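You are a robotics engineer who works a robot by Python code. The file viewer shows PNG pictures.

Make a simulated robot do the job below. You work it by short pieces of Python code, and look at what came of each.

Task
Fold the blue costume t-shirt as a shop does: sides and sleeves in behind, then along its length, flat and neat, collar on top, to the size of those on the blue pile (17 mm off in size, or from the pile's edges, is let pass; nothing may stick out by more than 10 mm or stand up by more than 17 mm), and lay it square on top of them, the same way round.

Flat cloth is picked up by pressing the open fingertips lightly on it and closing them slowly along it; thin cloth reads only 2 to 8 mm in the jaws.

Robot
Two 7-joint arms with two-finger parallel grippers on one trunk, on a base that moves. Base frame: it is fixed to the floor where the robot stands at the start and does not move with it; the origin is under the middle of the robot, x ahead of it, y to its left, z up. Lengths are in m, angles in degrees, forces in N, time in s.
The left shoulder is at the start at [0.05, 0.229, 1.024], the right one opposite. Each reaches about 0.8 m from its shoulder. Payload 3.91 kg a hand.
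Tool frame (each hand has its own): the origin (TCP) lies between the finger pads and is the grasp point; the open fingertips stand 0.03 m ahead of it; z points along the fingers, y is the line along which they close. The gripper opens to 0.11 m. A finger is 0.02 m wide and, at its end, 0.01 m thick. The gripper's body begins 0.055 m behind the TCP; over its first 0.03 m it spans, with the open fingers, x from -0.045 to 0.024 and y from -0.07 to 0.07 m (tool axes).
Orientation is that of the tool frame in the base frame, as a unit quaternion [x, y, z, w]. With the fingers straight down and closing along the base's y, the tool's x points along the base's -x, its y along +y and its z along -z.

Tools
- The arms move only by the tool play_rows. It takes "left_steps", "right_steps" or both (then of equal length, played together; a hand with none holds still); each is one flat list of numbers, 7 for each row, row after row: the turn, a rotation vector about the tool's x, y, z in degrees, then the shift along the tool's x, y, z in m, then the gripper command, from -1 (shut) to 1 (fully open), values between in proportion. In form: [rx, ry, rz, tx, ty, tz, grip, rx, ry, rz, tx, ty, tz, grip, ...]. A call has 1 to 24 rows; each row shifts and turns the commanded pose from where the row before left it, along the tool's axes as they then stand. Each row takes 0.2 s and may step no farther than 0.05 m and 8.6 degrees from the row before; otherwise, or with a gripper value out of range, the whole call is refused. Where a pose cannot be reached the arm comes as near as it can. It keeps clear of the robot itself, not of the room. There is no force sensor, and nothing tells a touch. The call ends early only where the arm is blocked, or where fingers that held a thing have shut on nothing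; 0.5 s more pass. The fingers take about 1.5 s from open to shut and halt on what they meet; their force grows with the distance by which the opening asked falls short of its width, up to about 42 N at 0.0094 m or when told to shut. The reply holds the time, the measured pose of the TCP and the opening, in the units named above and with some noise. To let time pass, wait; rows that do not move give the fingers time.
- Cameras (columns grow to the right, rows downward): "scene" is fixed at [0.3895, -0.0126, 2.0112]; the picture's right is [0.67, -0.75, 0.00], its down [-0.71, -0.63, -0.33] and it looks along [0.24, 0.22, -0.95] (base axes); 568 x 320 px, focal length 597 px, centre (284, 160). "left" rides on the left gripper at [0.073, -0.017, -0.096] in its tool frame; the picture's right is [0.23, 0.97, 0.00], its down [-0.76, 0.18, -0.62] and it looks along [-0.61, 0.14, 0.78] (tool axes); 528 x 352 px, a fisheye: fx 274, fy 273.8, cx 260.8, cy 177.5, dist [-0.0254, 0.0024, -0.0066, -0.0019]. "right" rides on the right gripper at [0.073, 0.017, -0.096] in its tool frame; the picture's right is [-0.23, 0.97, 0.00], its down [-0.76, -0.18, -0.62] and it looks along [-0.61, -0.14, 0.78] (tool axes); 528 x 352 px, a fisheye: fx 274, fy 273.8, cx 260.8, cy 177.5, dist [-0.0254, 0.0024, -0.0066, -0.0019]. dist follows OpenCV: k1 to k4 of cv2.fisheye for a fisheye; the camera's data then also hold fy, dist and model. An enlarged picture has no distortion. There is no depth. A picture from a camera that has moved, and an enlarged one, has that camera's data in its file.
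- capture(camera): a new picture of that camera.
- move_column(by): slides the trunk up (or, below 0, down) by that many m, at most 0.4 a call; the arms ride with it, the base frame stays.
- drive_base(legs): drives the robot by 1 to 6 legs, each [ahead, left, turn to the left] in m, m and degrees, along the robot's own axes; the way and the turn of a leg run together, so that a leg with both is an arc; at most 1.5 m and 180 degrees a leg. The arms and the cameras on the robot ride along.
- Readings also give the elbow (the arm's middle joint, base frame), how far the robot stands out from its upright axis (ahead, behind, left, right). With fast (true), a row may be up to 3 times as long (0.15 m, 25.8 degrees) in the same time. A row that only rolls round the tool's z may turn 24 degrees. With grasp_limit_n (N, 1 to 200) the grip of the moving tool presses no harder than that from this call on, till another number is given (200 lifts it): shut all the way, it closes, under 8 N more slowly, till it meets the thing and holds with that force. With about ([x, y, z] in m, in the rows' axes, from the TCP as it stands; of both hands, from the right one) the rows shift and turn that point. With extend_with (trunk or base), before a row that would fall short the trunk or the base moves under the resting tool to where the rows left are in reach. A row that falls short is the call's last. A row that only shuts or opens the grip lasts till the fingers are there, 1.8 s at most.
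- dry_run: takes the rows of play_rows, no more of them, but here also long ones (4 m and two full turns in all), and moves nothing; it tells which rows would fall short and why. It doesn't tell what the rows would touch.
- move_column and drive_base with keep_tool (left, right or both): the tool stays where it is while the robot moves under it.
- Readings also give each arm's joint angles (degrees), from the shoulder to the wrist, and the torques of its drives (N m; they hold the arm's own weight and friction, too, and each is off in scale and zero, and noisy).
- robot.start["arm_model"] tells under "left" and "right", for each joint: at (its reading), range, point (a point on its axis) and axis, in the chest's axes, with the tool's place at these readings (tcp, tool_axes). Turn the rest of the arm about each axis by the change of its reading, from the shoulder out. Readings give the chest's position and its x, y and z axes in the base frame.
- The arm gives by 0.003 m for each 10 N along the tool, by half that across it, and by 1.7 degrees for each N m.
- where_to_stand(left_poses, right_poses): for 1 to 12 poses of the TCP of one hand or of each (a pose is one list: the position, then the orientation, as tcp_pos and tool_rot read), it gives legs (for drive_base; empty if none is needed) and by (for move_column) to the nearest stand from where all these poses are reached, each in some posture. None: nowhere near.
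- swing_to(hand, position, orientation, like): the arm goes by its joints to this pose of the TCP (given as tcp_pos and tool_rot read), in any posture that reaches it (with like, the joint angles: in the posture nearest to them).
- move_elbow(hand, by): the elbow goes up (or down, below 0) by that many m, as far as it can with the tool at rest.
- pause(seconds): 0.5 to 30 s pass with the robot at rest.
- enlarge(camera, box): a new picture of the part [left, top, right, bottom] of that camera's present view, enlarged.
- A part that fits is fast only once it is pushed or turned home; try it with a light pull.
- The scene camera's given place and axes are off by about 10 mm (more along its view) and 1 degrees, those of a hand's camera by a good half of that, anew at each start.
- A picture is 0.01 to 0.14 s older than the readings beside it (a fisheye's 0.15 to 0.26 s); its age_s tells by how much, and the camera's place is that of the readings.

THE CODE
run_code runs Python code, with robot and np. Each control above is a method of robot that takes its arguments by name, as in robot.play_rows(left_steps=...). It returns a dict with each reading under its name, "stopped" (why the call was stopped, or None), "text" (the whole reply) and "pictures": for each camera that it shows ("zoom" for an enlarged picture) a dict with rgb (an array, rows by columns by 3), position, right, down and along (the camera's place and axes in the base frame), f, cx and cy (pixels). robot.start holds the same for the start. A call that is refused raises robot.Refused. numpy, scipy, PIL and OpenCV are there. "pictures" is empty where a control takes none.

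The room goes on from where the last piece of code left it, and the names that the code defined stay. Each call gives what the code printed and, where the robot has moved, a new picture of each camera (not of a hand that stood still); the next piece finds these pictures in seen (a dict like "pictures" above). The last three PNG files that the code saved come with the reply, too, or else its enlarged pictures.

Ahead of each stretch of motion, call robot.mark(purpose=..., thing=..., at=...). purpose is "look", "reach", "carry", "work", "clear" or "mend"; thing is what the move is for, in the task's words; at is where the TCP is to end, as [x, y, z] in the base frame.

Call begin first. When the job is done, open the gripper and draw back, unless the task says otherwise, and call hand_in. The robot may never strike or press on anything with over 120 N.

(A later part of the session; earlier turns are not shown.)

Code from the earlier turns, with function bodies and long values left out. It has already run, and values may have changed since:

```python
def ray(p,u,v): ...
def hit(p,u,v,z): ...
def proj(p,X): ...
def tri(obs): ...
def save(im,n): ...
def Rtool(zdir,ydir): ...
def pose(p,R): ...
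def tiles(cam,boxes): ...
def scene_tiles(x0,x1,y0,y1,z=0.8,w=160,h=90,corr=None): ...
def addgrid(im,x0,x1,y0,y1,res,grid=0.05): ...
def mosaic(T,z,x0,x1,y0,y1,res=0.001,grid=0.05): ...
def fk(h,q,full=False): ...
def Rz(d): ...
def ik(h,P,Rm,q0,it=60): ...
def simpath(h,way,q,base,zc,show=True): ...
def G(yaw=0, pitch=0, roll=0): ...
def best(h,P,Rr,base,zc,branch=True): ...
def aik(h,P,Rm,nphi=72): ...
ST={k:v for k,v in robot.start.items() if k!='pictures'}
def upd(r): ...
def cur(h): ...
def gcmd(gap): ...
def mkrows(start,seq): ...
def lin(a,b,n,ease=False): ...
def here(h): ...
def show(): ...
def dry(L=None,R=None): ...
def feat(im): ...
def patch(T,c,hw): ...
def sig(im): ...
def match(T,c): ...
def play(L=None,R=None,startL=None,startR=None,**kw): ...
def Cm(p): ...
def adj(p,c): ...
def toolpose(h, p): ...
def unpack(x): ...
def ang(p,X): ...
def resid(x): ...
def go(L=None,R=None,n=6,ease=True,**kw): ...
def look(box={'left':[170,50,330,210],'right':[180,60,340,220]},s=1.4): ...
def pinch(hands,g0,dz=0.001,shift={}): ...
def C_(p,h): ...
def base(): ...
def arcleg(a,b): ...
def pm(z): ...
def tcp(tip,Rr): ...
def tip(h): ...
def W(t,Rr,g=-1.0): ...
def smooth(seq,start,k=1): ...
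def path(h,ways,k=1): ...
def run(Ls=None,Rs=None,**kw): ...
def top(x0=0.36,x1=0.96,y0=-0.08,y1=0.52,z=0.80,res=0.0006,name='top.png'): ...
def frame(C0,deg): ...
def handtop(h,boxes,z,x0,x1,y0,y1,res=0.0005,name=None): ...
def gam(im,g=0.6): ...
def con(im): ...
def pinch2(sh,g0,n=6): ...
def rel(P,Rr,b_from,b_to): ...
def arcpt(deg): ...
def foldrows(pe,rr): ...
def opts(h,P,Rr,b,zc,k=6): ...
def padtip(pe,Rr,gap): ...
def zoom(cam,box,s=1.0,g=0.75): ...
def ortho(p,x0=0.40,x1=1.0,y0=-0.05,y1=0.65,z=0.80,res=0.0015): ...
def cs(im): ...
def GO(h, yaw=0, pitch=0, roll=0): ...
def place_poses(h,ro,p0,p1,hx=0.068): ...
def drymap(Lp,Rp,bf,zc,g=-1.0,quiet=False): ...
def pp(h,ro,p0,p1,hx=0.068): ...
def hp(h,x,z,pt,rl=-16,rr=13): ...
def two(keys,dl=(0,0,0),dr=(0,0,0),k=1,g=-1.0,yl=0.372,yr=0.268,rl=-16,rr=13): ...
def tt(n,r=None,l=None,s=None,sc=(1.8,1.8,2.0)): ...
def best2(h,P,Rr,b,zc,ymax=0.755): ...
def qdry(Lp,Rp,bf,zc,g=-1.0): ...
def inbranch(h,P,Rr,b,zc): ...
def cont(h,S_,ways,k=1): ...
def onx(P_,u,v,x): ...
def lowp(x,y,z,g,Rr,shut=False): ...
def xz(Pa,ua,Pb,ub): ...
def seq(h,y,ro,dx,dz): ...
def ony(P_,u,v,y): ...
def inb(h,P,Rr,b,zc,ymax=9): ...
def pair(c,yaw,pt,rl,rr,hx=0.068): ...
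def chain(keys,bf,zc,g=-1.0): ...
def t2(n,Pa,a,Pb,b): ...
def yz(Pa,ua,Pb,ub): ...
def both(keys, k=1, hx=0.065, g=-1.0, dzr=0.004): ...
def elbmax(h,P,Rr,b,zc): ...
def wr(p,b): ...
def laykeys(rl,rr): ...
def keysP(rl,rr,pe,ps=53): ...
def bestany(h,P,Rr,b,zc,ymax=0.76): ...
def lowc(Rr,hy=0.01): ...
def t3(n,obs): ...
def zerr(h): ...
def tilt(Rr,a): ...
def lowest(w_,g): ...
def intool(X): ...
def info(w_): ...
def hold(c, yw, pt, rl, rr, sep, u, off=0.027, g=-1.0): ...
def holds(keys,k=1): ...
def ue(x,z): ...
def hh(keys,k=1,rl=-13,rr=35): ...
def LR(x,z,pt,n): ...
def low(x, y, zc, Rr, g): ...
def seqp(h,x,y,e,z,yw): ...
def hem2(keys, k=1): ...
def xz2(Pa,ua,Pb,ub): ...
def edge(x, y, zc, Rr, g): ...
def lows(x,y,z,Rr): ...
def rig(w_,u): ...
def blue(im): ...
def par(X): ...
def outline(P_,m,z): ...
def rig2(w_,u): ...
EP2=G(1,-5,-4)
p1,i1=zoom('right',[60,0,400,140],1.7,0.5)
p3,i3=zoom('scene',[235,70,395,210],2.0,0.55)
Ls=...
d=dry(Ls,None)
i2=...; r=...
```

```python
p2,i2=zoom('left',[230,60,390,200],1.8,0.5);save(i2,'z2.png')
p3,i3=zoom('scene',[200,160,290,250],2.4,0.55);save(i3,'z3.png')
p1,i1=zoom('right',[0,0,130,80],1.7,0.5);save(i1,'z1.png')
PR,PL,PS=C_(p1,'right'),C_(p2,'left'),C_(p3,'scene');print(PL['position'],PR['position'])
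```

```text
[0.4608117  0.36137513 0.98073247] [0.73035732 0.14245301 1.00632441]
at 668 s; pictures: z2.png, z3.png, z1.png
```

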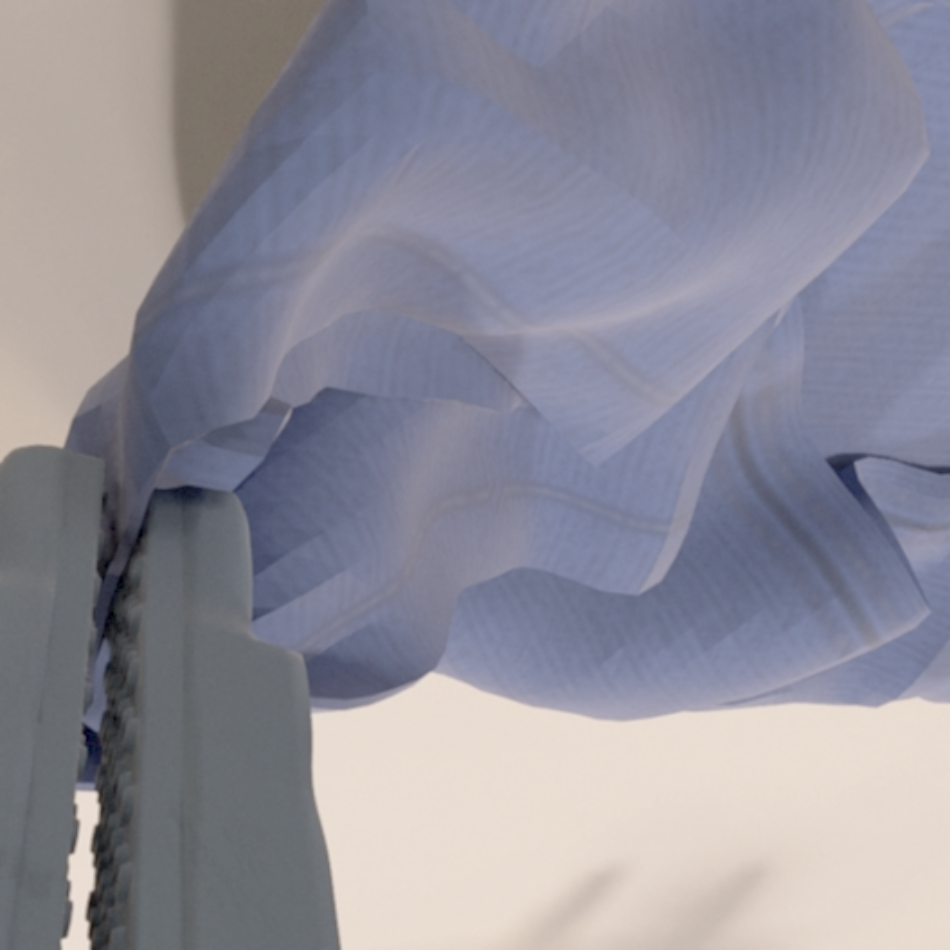

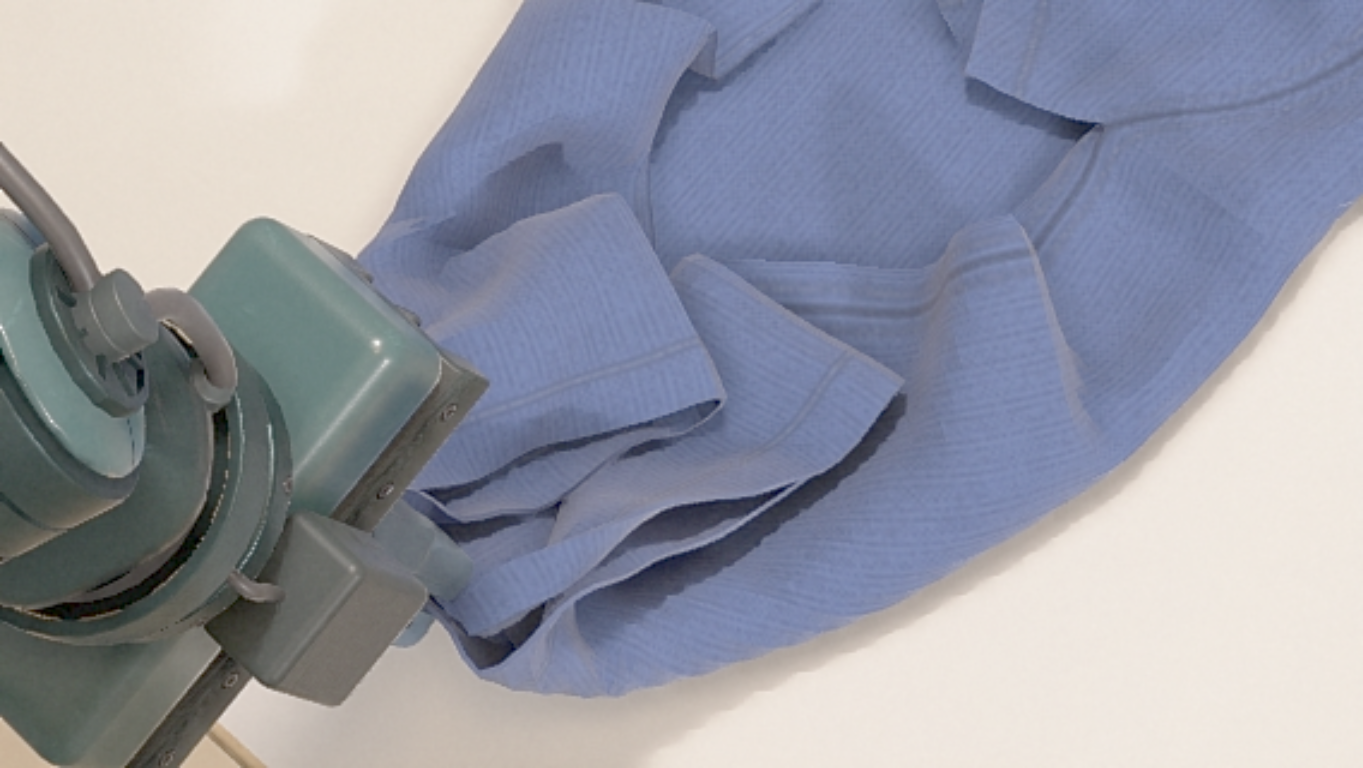

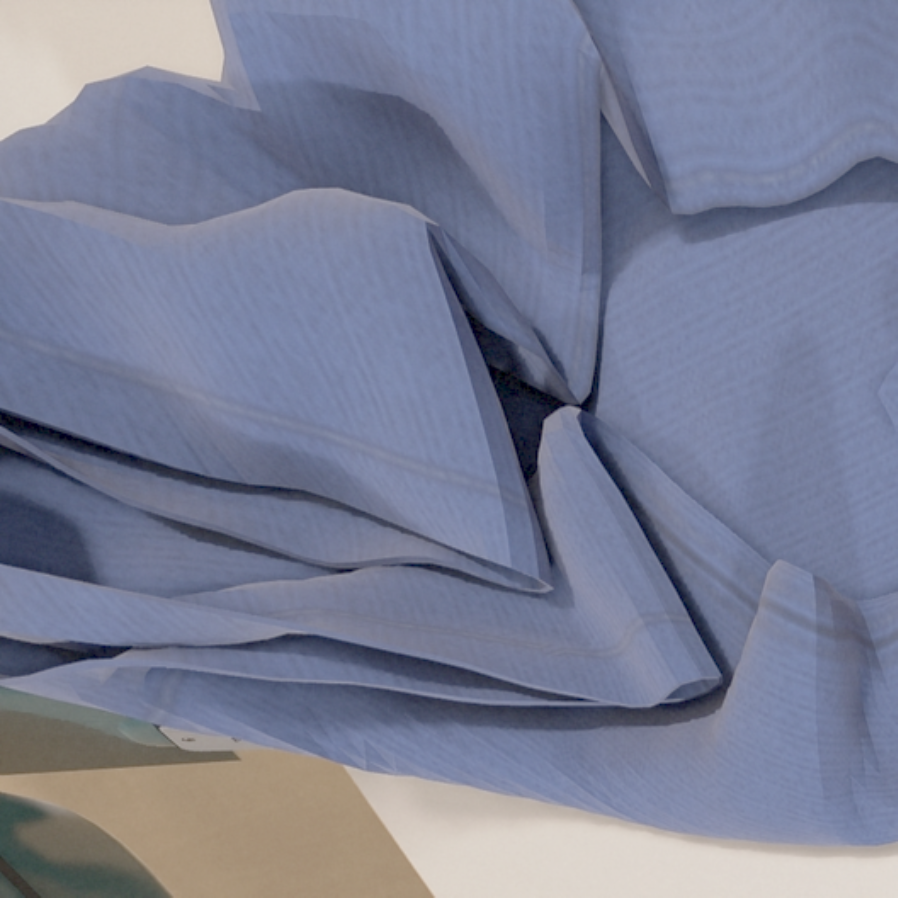

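```python
def t3s(n,l=None,r=None,s=None):
    o=[]
    if l: o.append((PL,l,1.8))
    if r: o.append((PR,r,1.7))
    if s: o.append((PS,s,2.4))
    return t3(n,o)
t3s('L tip',(597,465),(550,590),(724,402))
t3s('L kink',(927,150),(432,222),(615,195))
t3s('R tip',(650,590),(720,683),(905,382))
t3s('R kink',(780,315),(570,408),(695,256))
t3s('R hump',(928,610),(800,565),(1010,216))
t3s('R hem mid',(460,590),(290,634),(640,525))
t3s('L hem mid',(460,335),(290,490),(590,432))
```

```text
L tip [0.5858 0.249  0.827 ] [array([-5. ,  1.4]), array([-1.5, -4.3]), array([ 1.2, -0.1])]
L kink [0.6046 0.3035 0.8311] [array([-1.4,  2.9]), array([2., 1.]), array([-1.3, -0.5])]
R tip [0.6176 0.2206 0.821 ] [array([ 4.4, -1.8]), array([-1. , -0.8]), array([0.6, 2.6])]
R kink [0.6082 0.2781 0.8223] [array([ 11.8, -10. ]), array([-3.6,  4. ]), array([3. , 2.2])]
R hump [0.6615 0.2294 0.8352] [array([-0.3,  3.9]), array([4.6, 2.2]), array([-3.7, -0.1])]
R hem mid [0.5484 0.2412 0.8571] [array([-30.4,  26. ]), array([ 10.5, -12.3]), array([-2.4, -6.5])]
L hem mid [0.5517 0.2696 0.8396] [array([ 4.4, 27.4]), array([20.8,  2.2]), array([-12.5,   2.3])]
at 668 s; pictures: none, as the robot has not moved
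```

```python
RP=G(5,-10,3)
Rs=path('right',[(W([0.66,0.19,0.875],G(3,-6,8),gcmd(0.03)),4),(lowp(0.631,0.233,0.845,0.028,RP),4)],1)
d=dry(None,Rs)
if 'every row' in d['text']:
    robot.mark(purpose='mend',thing='blue costume t-shirt (spread the right hem corner)',at=[0.622,0.233,0.85])
    r=run(None,Rs)
    p1b,i1b=zoom('right',[150,20,330,200],1.7,0.5);save(i1b,'z1.png')
    p2b,i2b=zoom('left',[260,80,400,200],1.7,0.5);save(i2b,'z2.png')
```

```text
every row is in reach
right at [0.6229 0.2301 0.8767] err mm [ 0.3 -0.6 -0.2] deg [-0.1 -0.1 -0.2] gap 0.0277 tq [9.11, 0.53, 3.67, -0.46, 0.34, -0.09, -0.17]
at 670 s; pictures: scene, right, z1.png, z2.png
```

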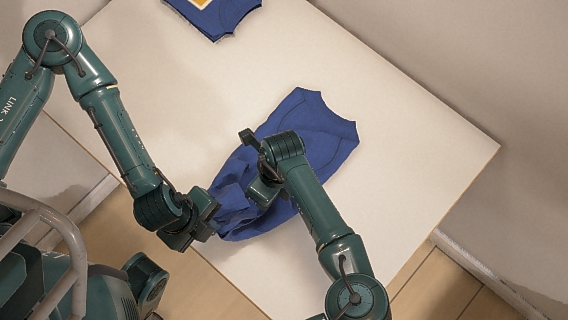

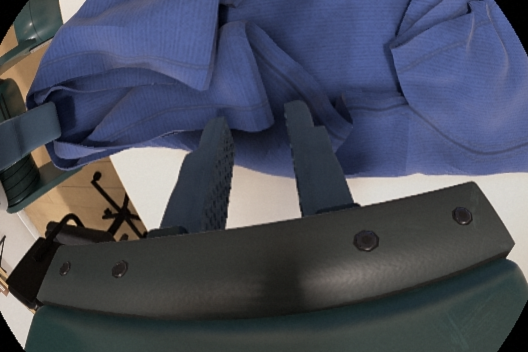

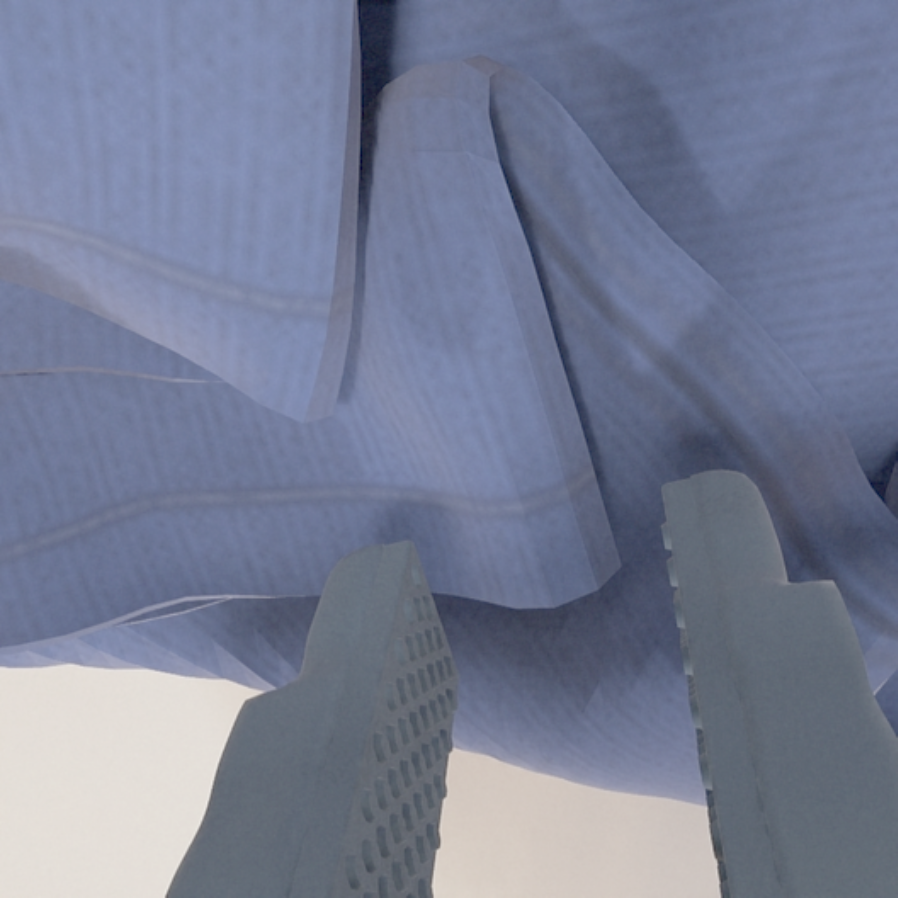

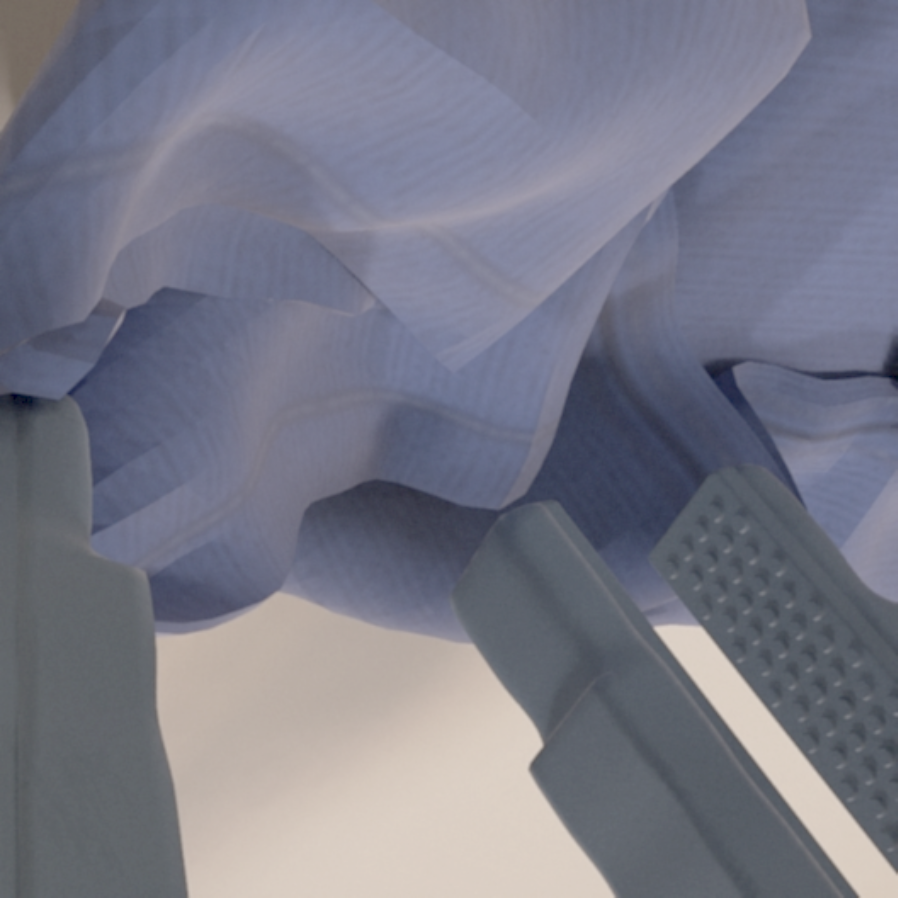

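```python
PRb=C_(p1b,'right')
t3('R tip',[(PRb,(620,567),1.7),(PR,(722,683),1.7)])
t3('R tip hem',[(PRb,(545,607),1.7),(PR,(660,703),1.7)])
t3('stitch at edge',[(PRb,(590,477),1.7),(PR,(685,612),1.7)])
t3('L tip',[(PRb,(318,420),1.7),(PR,(550,590),1.7)])
t3('kink',[(PRb,(480,58),1.7),(PR,(572,406),1.7)])
print([hit(PRb,400/1.7,495/1.7,z).round(4) for z in (0.818,0.823,0.828)])
print([hit(PRb,640/1.7,400/1.7,z).round(4) for z in (0.812,0.817)])
```

```text
R tip [0.6195 0.2202 0.8212] [array([-2.6,  1.7]), array([ 1.2, -0.9])]
R tip hem [0.6076 0.2173 0.8301] [array([-12.2,   8.7]), array([ 6.1, -4.2])]
stitch at edge [0.6185 0.2353 0.8245] [array([ 1. , -0.7]), array([-0.4,  0.3])]
L tip [0.5851 0.247  0.8279] [array([ 3.4, -2.2]), array([-1.9,  0.8])]
kink [0.6099 0.2818 0.8186] [array([-4. ,  3.3]), array([ 1.5, -1.7])]
[array([0.589, 0.232, 0.818]), array([0.591 , 0.2339, 0.823 ]), array([0.593 , 0.2359, 0.828 ])]
[array([0.6239, 0.2407, 0.812 ]), array([0.6247, 0.2422, 0.817 ])]
at 670 s; pictures: none, as the robot has not moved
```

```python
RP=G(5,-6,3)
Rs=path('right',[(lowp(0.627,0.231,0.83,0.031,RP),2),(lowp(0.627,0.231,0.8155,0.031,RP),2),(lowp(0.620,0.231,0.8165,0.013,RP),4),(lowp(0.615,0.231,0.8175,0.004,RP,True),1),(lowp(0.615,0.231,0.818,0.004,RP,True),1)],0)
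r=run(None,Rs);print(ST['right_finger_gap'])
if ST['right_finger_gap']>0.0012:
    r=run(None,path('right',[(W([0.61,0.222,0.845],G(0,-6,3)),3)],0))
p1b,i1b=zoom('right',[130,0,370,220],1.7,0.5);save(i1b,'z1.png')
p2b,i2b=zoom('left',[240,80,420,240],1.7,0.5);save(i2b,'z2.png')
```

```text
right at [0.6167 0.2292 0.848 ] err mm [ 0.4 -0.3 -0. ] deg [ 0.  -0.1 -0.2] gap 0.0023 tq [9.06, 0.01, 3.57, -0.32, 0.27, -0.04, -0.18]
0.0023
right at [0.6134 0.2202 0.875 ] err mm [ 0.3 -0.2  0.2] deg [ 0.1 -0.2 -0. ] gap 0.0023 tq [8.92, 0.31, 3.61, -0.39, 0.35, 0.04, -0.21]
at 684 s; pictures: scene, right, z1.png, z2.png
```

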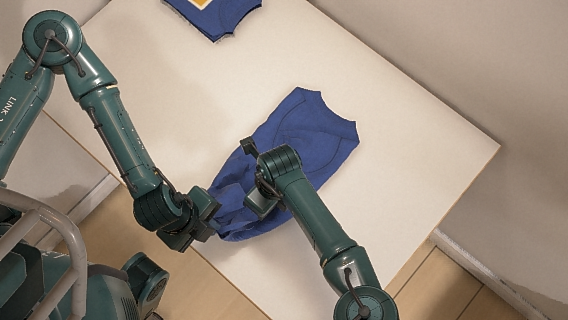

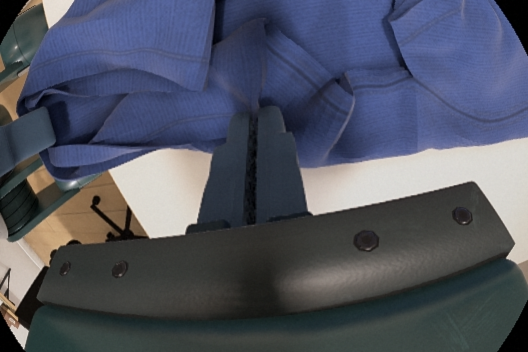

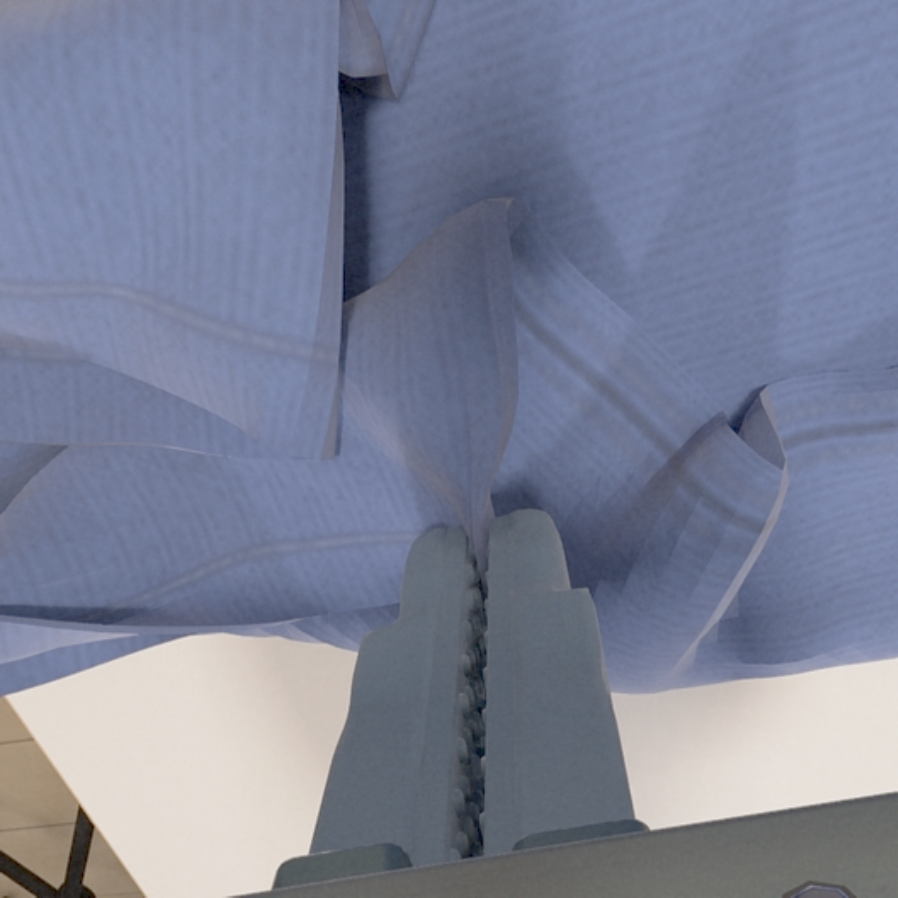

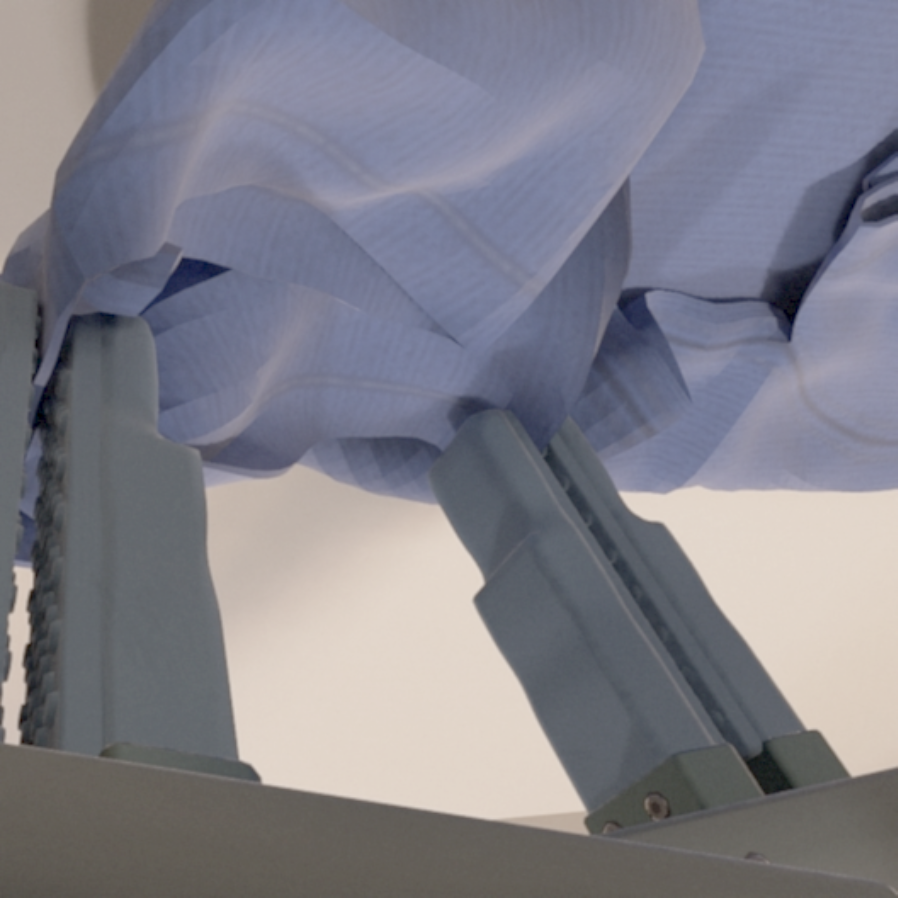

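```python
Rs=path('right',[(W([0.598,0.18,0.865],G(-20,-8,3)),4),(W([0.56,0.148,0.868],G(-50,-10,2)),4),(W([0.51,0.14,0.858],G(-80,-12,0)),4)],1)
Ls=path('left',[(W([0.495,0.268,0.868],G(1,14,-10)),4),(W([0.487,0.268,0.852],G(1,17,-11)),4),(W([0.48,0.268,0.835],G(1,20,-12)),4)],1)
d=dry(Ls,Rs)
if 'every row' in d['text']:
    robot.mark(purpose='mend',thing='blue costume t-shirt (spread the right hem corner)',at=[0.511,0.134,0.887])
    r=run(Ls,Rs);show()
    T=top(0.42,0.95,0.06,0.48,0.803,0.0005)
    look({'left':[200,0,480,240],'right':[0,0,330,230]},1.4)
```

```text
every row is in reach
left at [0.4712 0.2733 0.8624] err mm [ 1.3 -0.8 -0.2] deg [-0.1  0.  -0.1] gap 0.003 tq [12.24, 0.35, 5.87, 0.74, -0.24, -0.17, 0.0]
right at [0.5124 0.1336 0.8877] err mm [ 1.3 -0.3  0.4] deg [ 0.1 -0.   0. ] gap 0.0023 tq [6.53, -1.54, 2.93, -0.36, 0.39, -0.06, -0.21]
left [0.4712, 0.2733, 0.8624] [0.7, 0.685, 0.05, 0.195] gap 0.003 q [95.1, 14.5, -115.3, 133.0, 52.0, -70.4, 37.3] tq [12.24, 0.35, 5.87, 0.74, -0.24, -0.17, 0.0] elb [0.529, 0.5639, 1.148]
right [0.5124, 0.1336, 0.8877] [0.991, 0.087, -0.009, -0.105] gap 0.0023 q [104.3, 49.1, -118.1, 128.0, -87.8, 59.8, 64.9] tq [6.53, -1.54, 2.93, -0.36, 0.39, -0.06, -0.21] elb [0.4371, -0.1768, 1.1739]
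base [0.1741, 0.2783, -0.1] chest [0.1748, 0.2749, 1.1292] out [0.44, 0.3, 0.36, 0.52] t 686.9
at 687 s; pictures: scene, right, left, top.png, look.png
```

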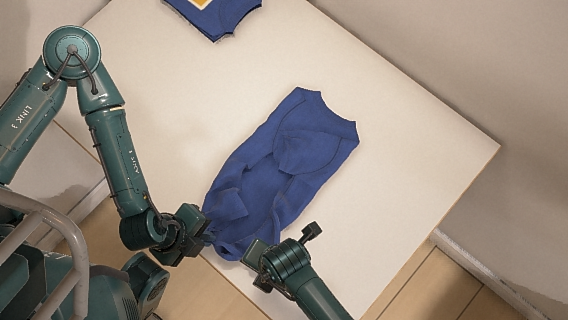

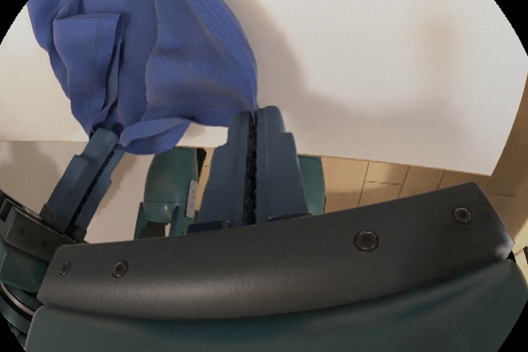

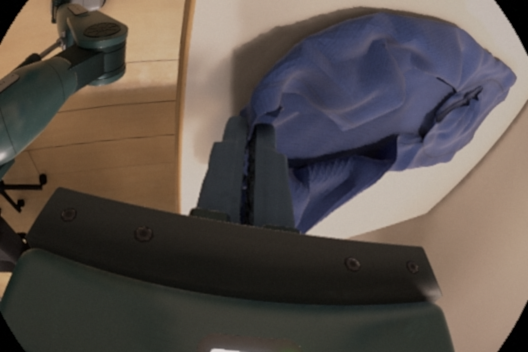

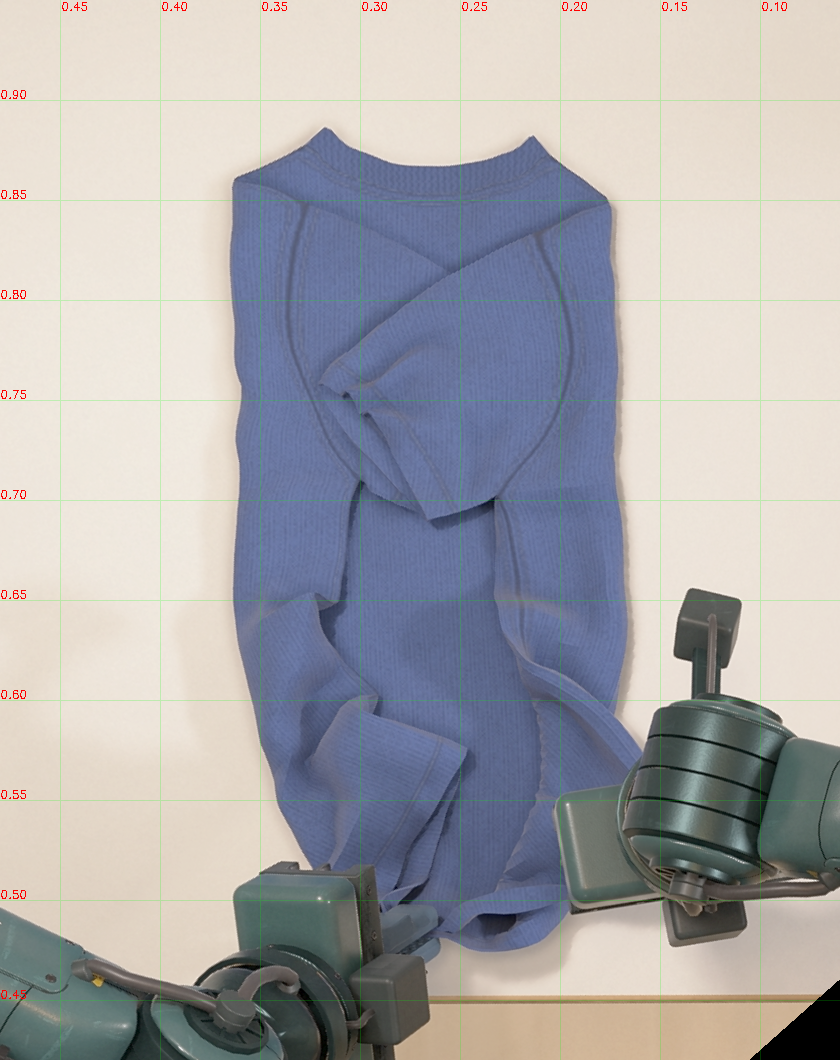

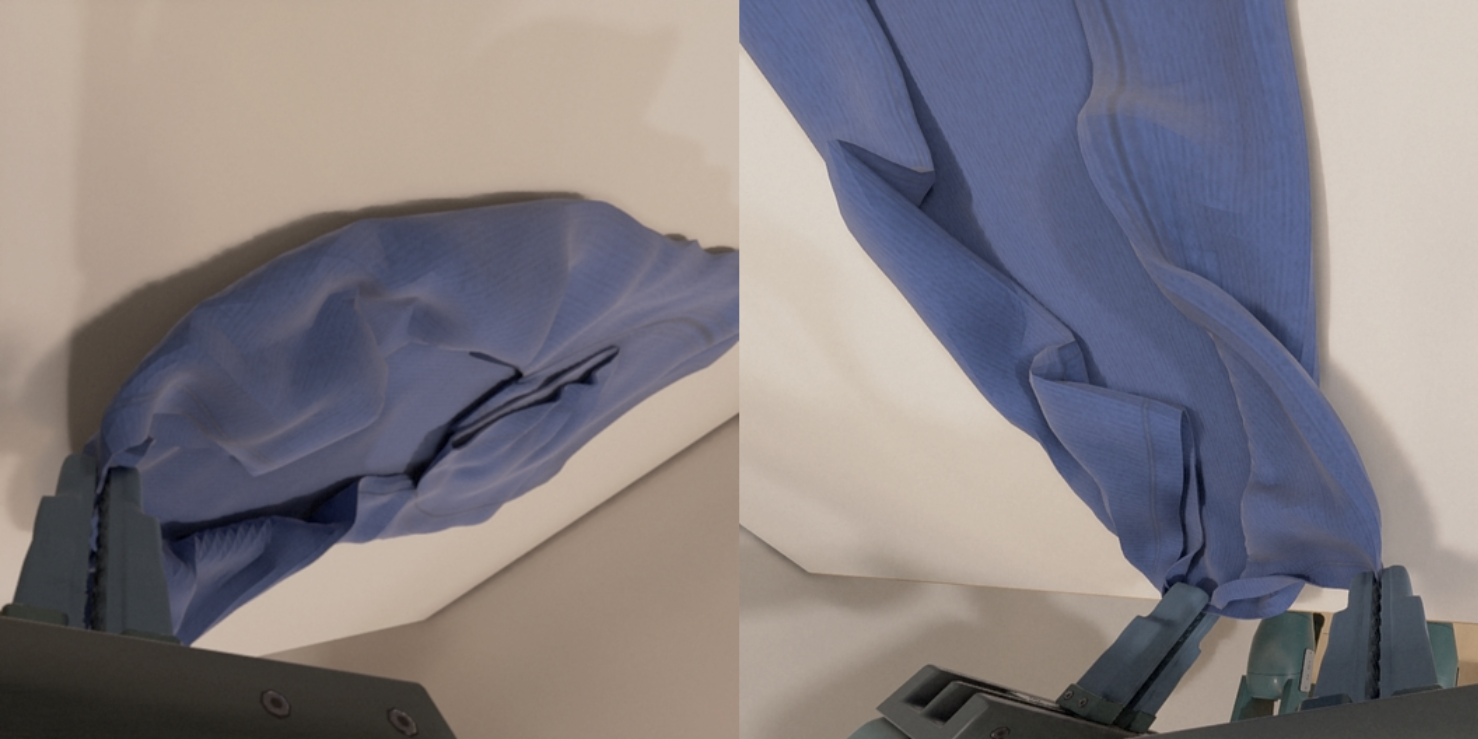

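```python
Rs=path('right',[(W([0.487,0.110,0.835],G(-92,-18,0)),5)],0)
Ls=path('left',[(W([0.466,0.268,0.814],G(1,24,-12)),5)],0)
d=dry(Ls,Rs)
if 'every row' in d['text']:
    r=run(Ls,Rs);show()
    T=top(0.42,0.95,0.06,0.48,0.803,0.0005)
    look({'left':[200,0,480,240],'right':[0,0,330,230]},1.4)
```

```text
every row is in reach
left at [0.4546 0.2734 0.8405] err mm [ 0.6 -0.6 -0.3] deg [-0.1  0.1 -0.1] gap 0.003 tq [11.71, 1.0, 5.59, 1.06, 0.01, -0.35, -0.04]
right at [0.4872 0.1012 0.8638] err mm [0.5 0.5 0.3] deg [-0.1 -0.2  0.2] gap 0.0023 tq [5.06, 0.0, 2.25, 0.08, 0.26, -0.21, -0.14]
left [0.4546, 0.2734, 0.8405] [0.698, 0.678, 0.074, 0.218] gap 0.003 q [91.5, 10.3, -119.7, 134.4, 42.5, -75.3, 44.5] tq [11.71, 1.0, 5.59, 1.06, 0.01, -0.35, -0.04] elb [0.533, 0.5419, 1.1269]
right [0.4872, 0.1012, 0.8638] [0.988, -0.015, 0.004, -0.156] gap 0.0023 q [100.7, 62.4, -122.0, 134.4, -96.9, 53.3, 71.9] tq [5.06, 0.0, 2.25, 0.08, 0.26, -0.21, -0.14] elb [0.383, -0.2211, 1.148]
base [0.1741, 0.2783, -0.1] chest [0.1748, 0.2751, 1.1291] out [0.42, 0.3, 0.34, 0.56] t 688.6
at 689 s; pictures: scene, right, left, top.png, look.png
```

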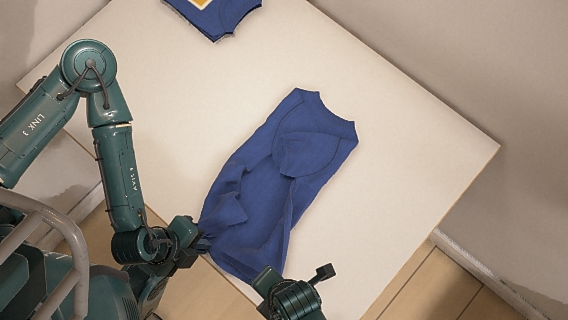

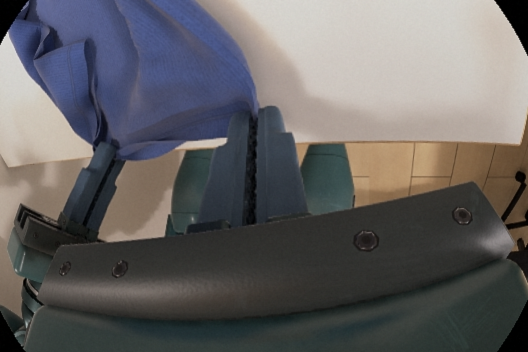

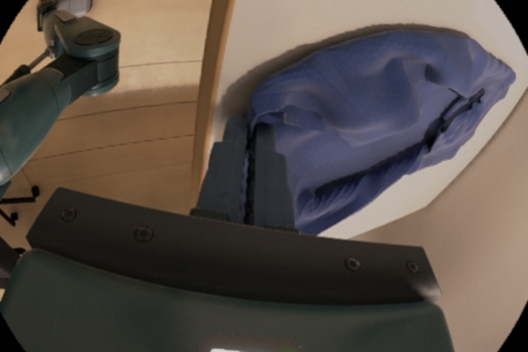

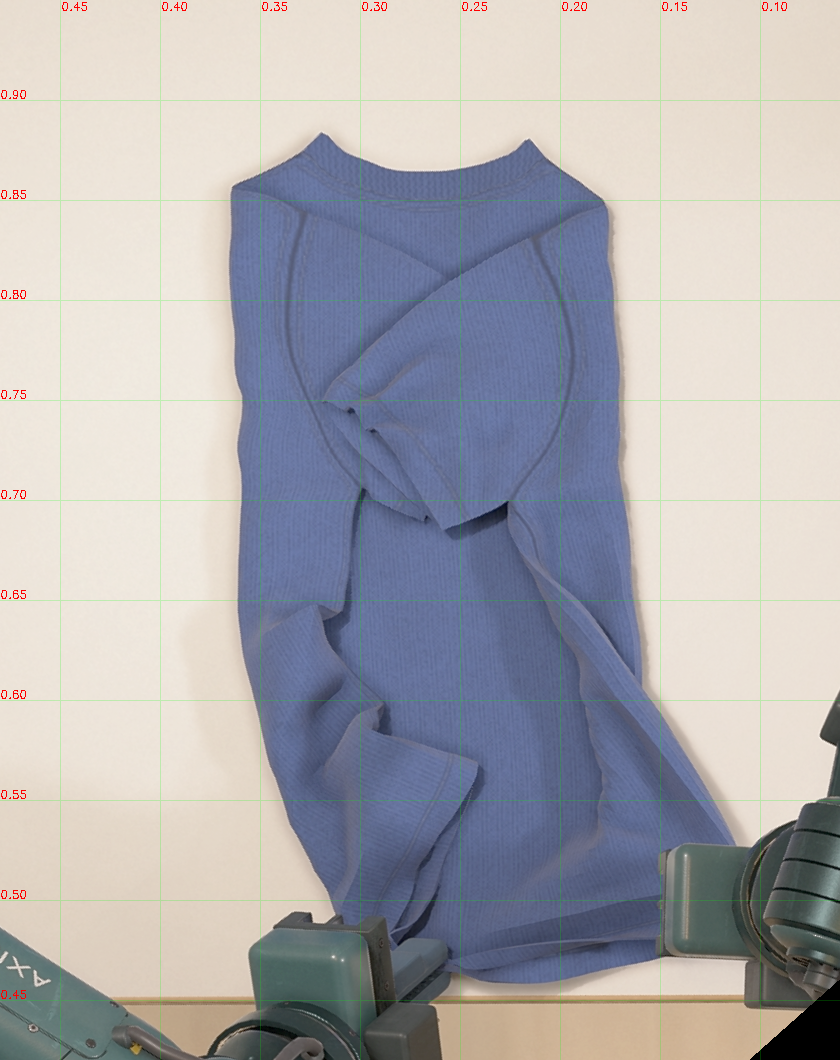

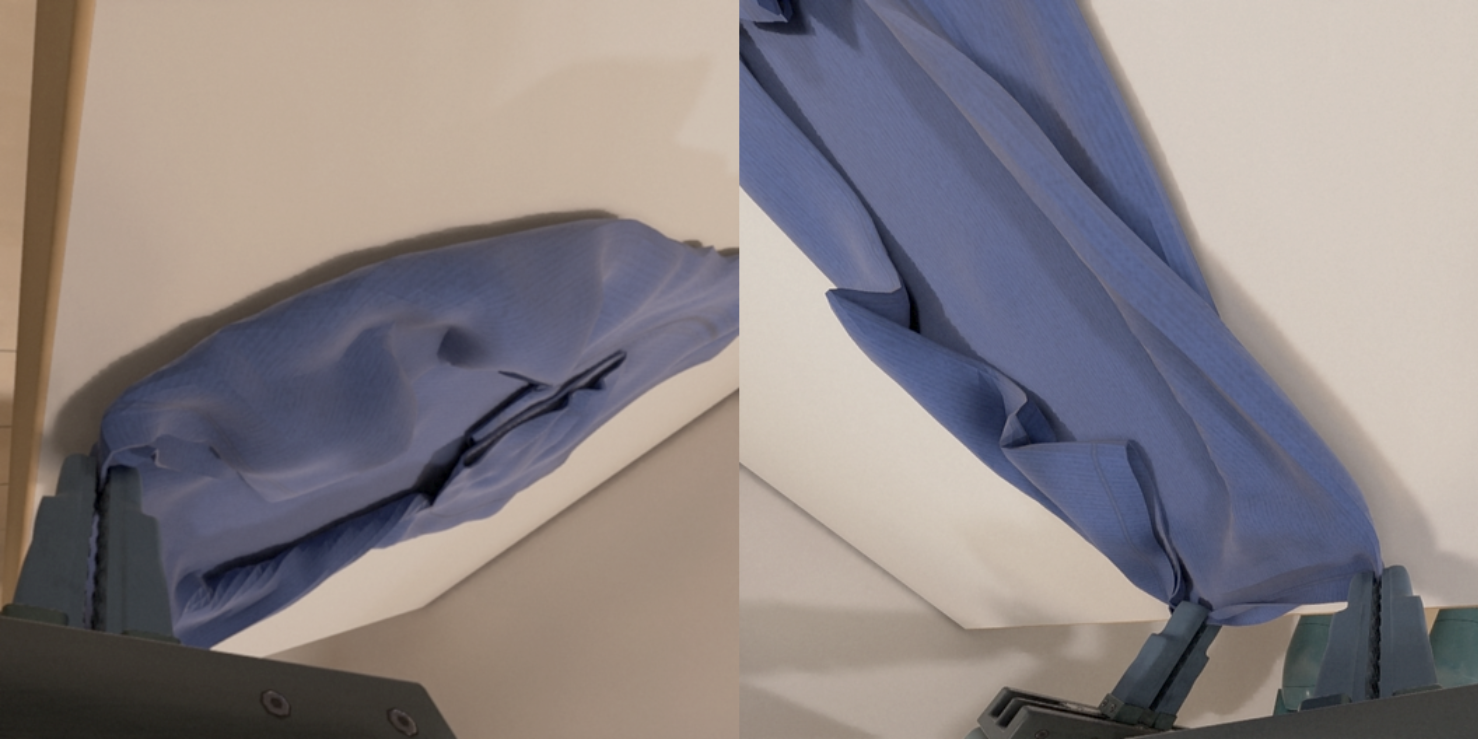

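```python
g36=gcmd(0.036)
Ls=path('left',[(W([0.462,0.268,0.816],G(1,24,-12),g36),3),(W([0.459,0.268,0.835],G(1,20,-12),g36),2),(W([0.475,0.275,0.87],G(10,10,-10),g36),3),(W([0.545,0.265,0.875],G(35,0,-6),gcmd(0.03)),5)],0)
Rs=path('right',[(W([0.487,0.118,0.835],G(-92,-18,0)),3),(W([0.487,0.118,0.835],G(-92,-18,0)),10)],0)
d=dry(Ls,Rs)
if 'every row' in d['text']:
    robot.mark(purpose='mend',thing='blue costume t-shirt (spread the left hem corner)',at=[0.556,0.255,0.84])
    r=run(Ls,Rs);show()
    T=top(0.42,0.95,0.06,0.48,0.803,0.0005)
    p2,i2=zoom('left',[90,40,350,240],1.7,0.5);save(i2,'z2.png')
    p1,i1=zoom('right',[0,0,200,180],1.7,0.5);save(i1,'z1.png')
```

```text
every row is in reach
left at [0.5447 0.2667 0.9049] err mm [ 1.5 -0.9  0.1] deg [-0.2  0.1  0. ] gap 0.03 tq [14.6, 1.07, 7.34, -0.1, -0.01, 0.09, 0.03]
right at [0.4873 0.1085 0.8634] err mm [ 0.6 -0.2 -0.1] deg [-0.1 -0.1 -0.1] gap 0.0023 tq [4.97, -1.16, 2.75, 0.56, 0.22, -0.34, -0.2]
left [0.5447, 0.2667, 0.9049] [0.461, 0.886, -0.026, 0.046] gap 0.03 q [96.2, 17.3, -102.6, 110.4, 88.3, -73.0, 38.3] tq [14.6, 1.07, 7.34, -0.1, -0.01, 0.09, 0.03] elb [0.5251, 0.577, 1.1559]
right [0.4873, 0.1085, 0.8634] [0.988, -0.018, 0.004, -0.156] gap 0.0023 q [100.3, 60.8, -121.4, 134.5, -97.4, 53.2, 74.1] tq [4.97, -1.16, 2.75, 0.56, 0.22, -0.34, -0.2] elb [0.39, -0.2161, 1.1482]
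base [0.1741, 0.2783, -0.1] chest [0.1748, 0.275, 1.128] out [0.43, 0.3, 0.36, 0.56] t 691.7
at 692 s; pictures: scene, right, left, top.png, z2.png, z1.png
```

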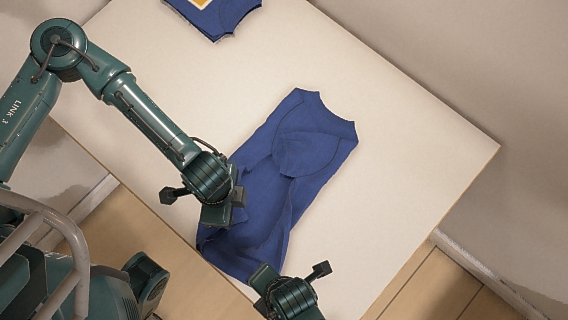

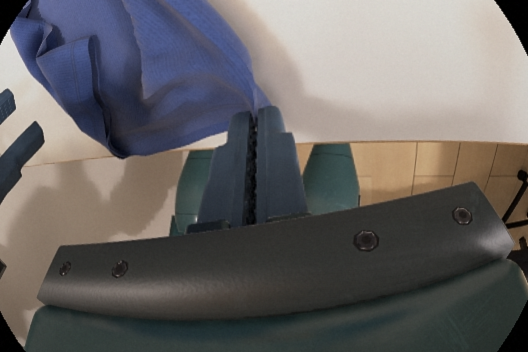

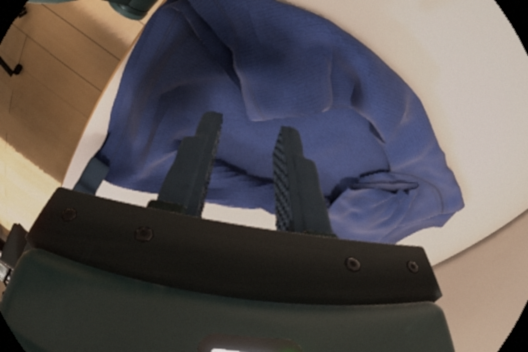

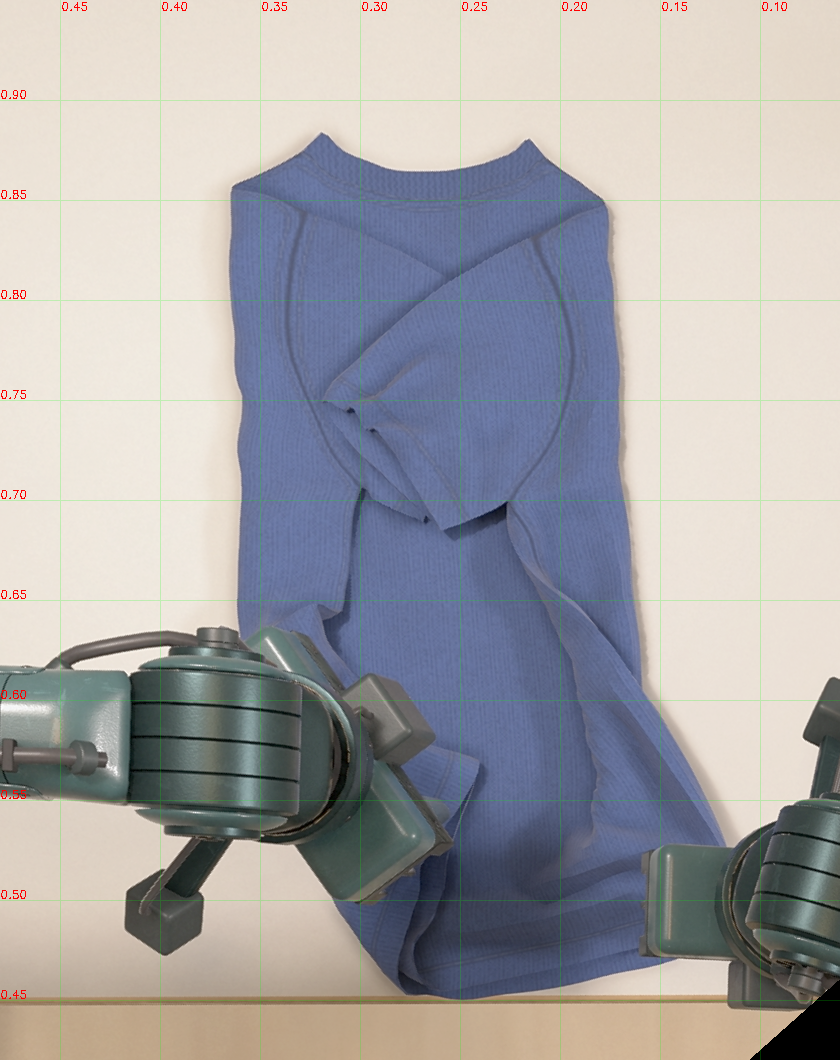

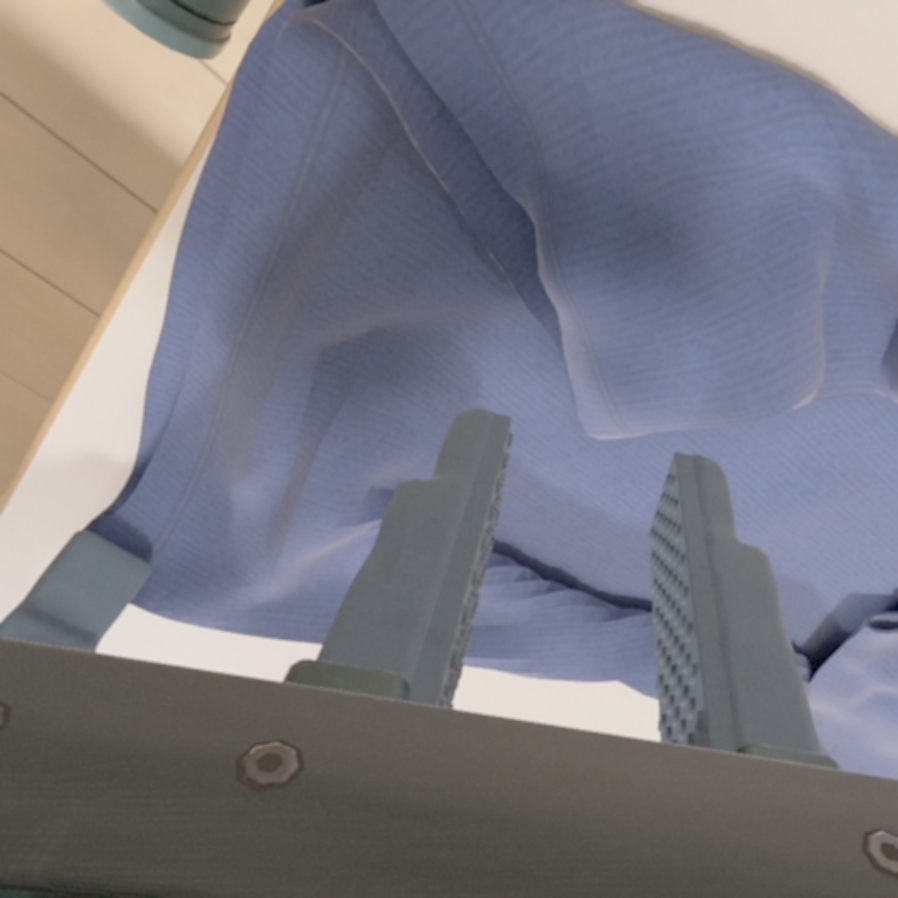

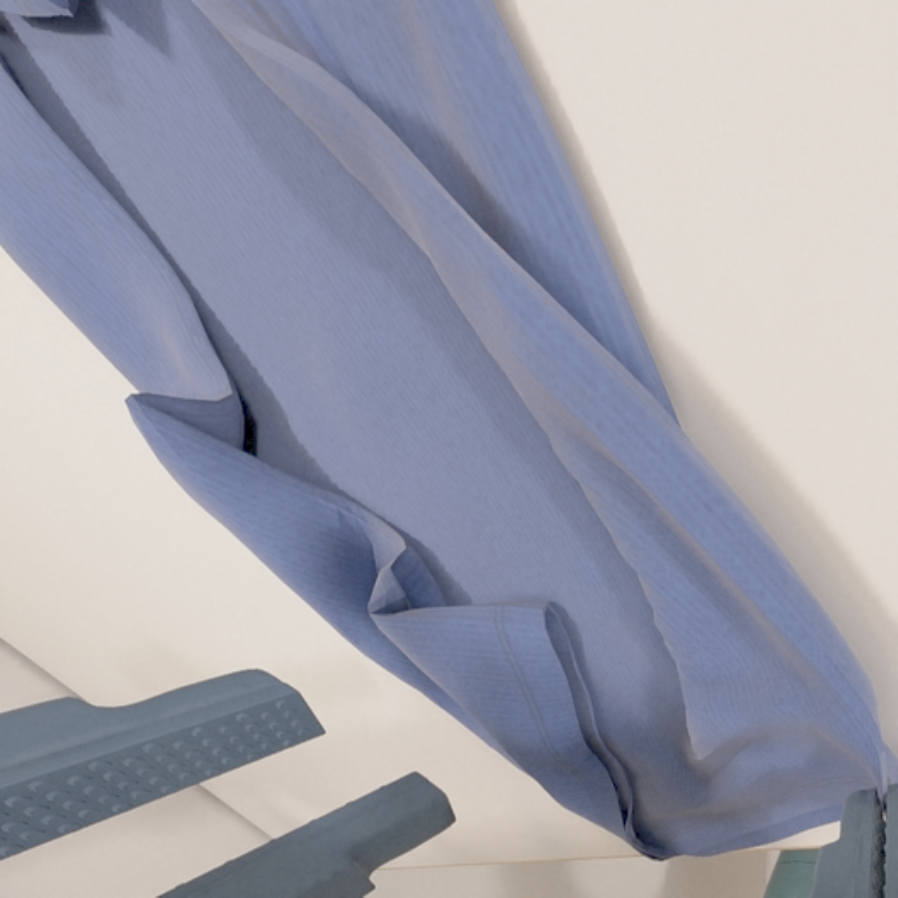

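```python
PR,PL=C_(p1,'right'),C_(p2,'left')
t3('L tip',[(PL,(592,437),1.7),(PR,(550,602),1.7)])
t3('stitch at free edge',[(PL,(630,435),1.7),(PR,(500,606),1.7)])
t3('kink',[(PL,(815,395),1.7),(PR,(372,612),1.7)])
t3('hem bend',[(PL,(538,270),1.7),(PR,(585,725),1.7)])
t3('hem low',[(PL,(528,208),1.7),(PR,(615,785),1.7)])
```

```text
L tip [0.5692 0.2388 0.8065] [array([-0.2, -0.2]), array([-0.2, -0.2])]
stitch at free edge [0.572  0.2516 0.8156] [array([0.1, 0.2]), array([0.2, 0.2])]
kink [0.5846 0.2993 0.8293] [array([-2.7, -3.3]), array([-4.2, -2.6])]
hem bend [0.5266 0.2622 0.8071] [array([2.8, 2.4]), array([1.7, 1.8])]
hem low [0.5067 0.2696 0.8091] [array([-15.1, -10.8]), array([-6.9, -7. ])]
at 692 s; pictures: none, as the robot has not moved
```

```python
LP=G(-14,-4,0)
Ls=path('left',[(lowp(0.584,0.255,0.845,0.03,LP),6),(lowp(0.584,0.255,0.82,0.03,LP),2),(lowp(0.584,0.255,0.8055,0.03,LP),2)],1)
d=dry(Ls,None)
if 'every row' in d['text']:
    r=run(Ls,None)
    p2,i2=zoom('left',[160,40,340,220],1.7,0.45);save(i2,'z2.png')
    p1,i1=zoom('right',[20,0,160,130],1.7,0.5);save(i1,'z1.png')
```

```text
every row is in reach
left at [0.5723 0.2575 0.8364] err mm [ 0.8 -0.6 -0.1] deg [-0.  -0.1  0.1] gap 0.03 tq [15.86, 0.18, 7.1, -0.2, 0.07, 0.07, 0.0]
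at 694 s; pictures: scene, left, z2.png, z1.png
```

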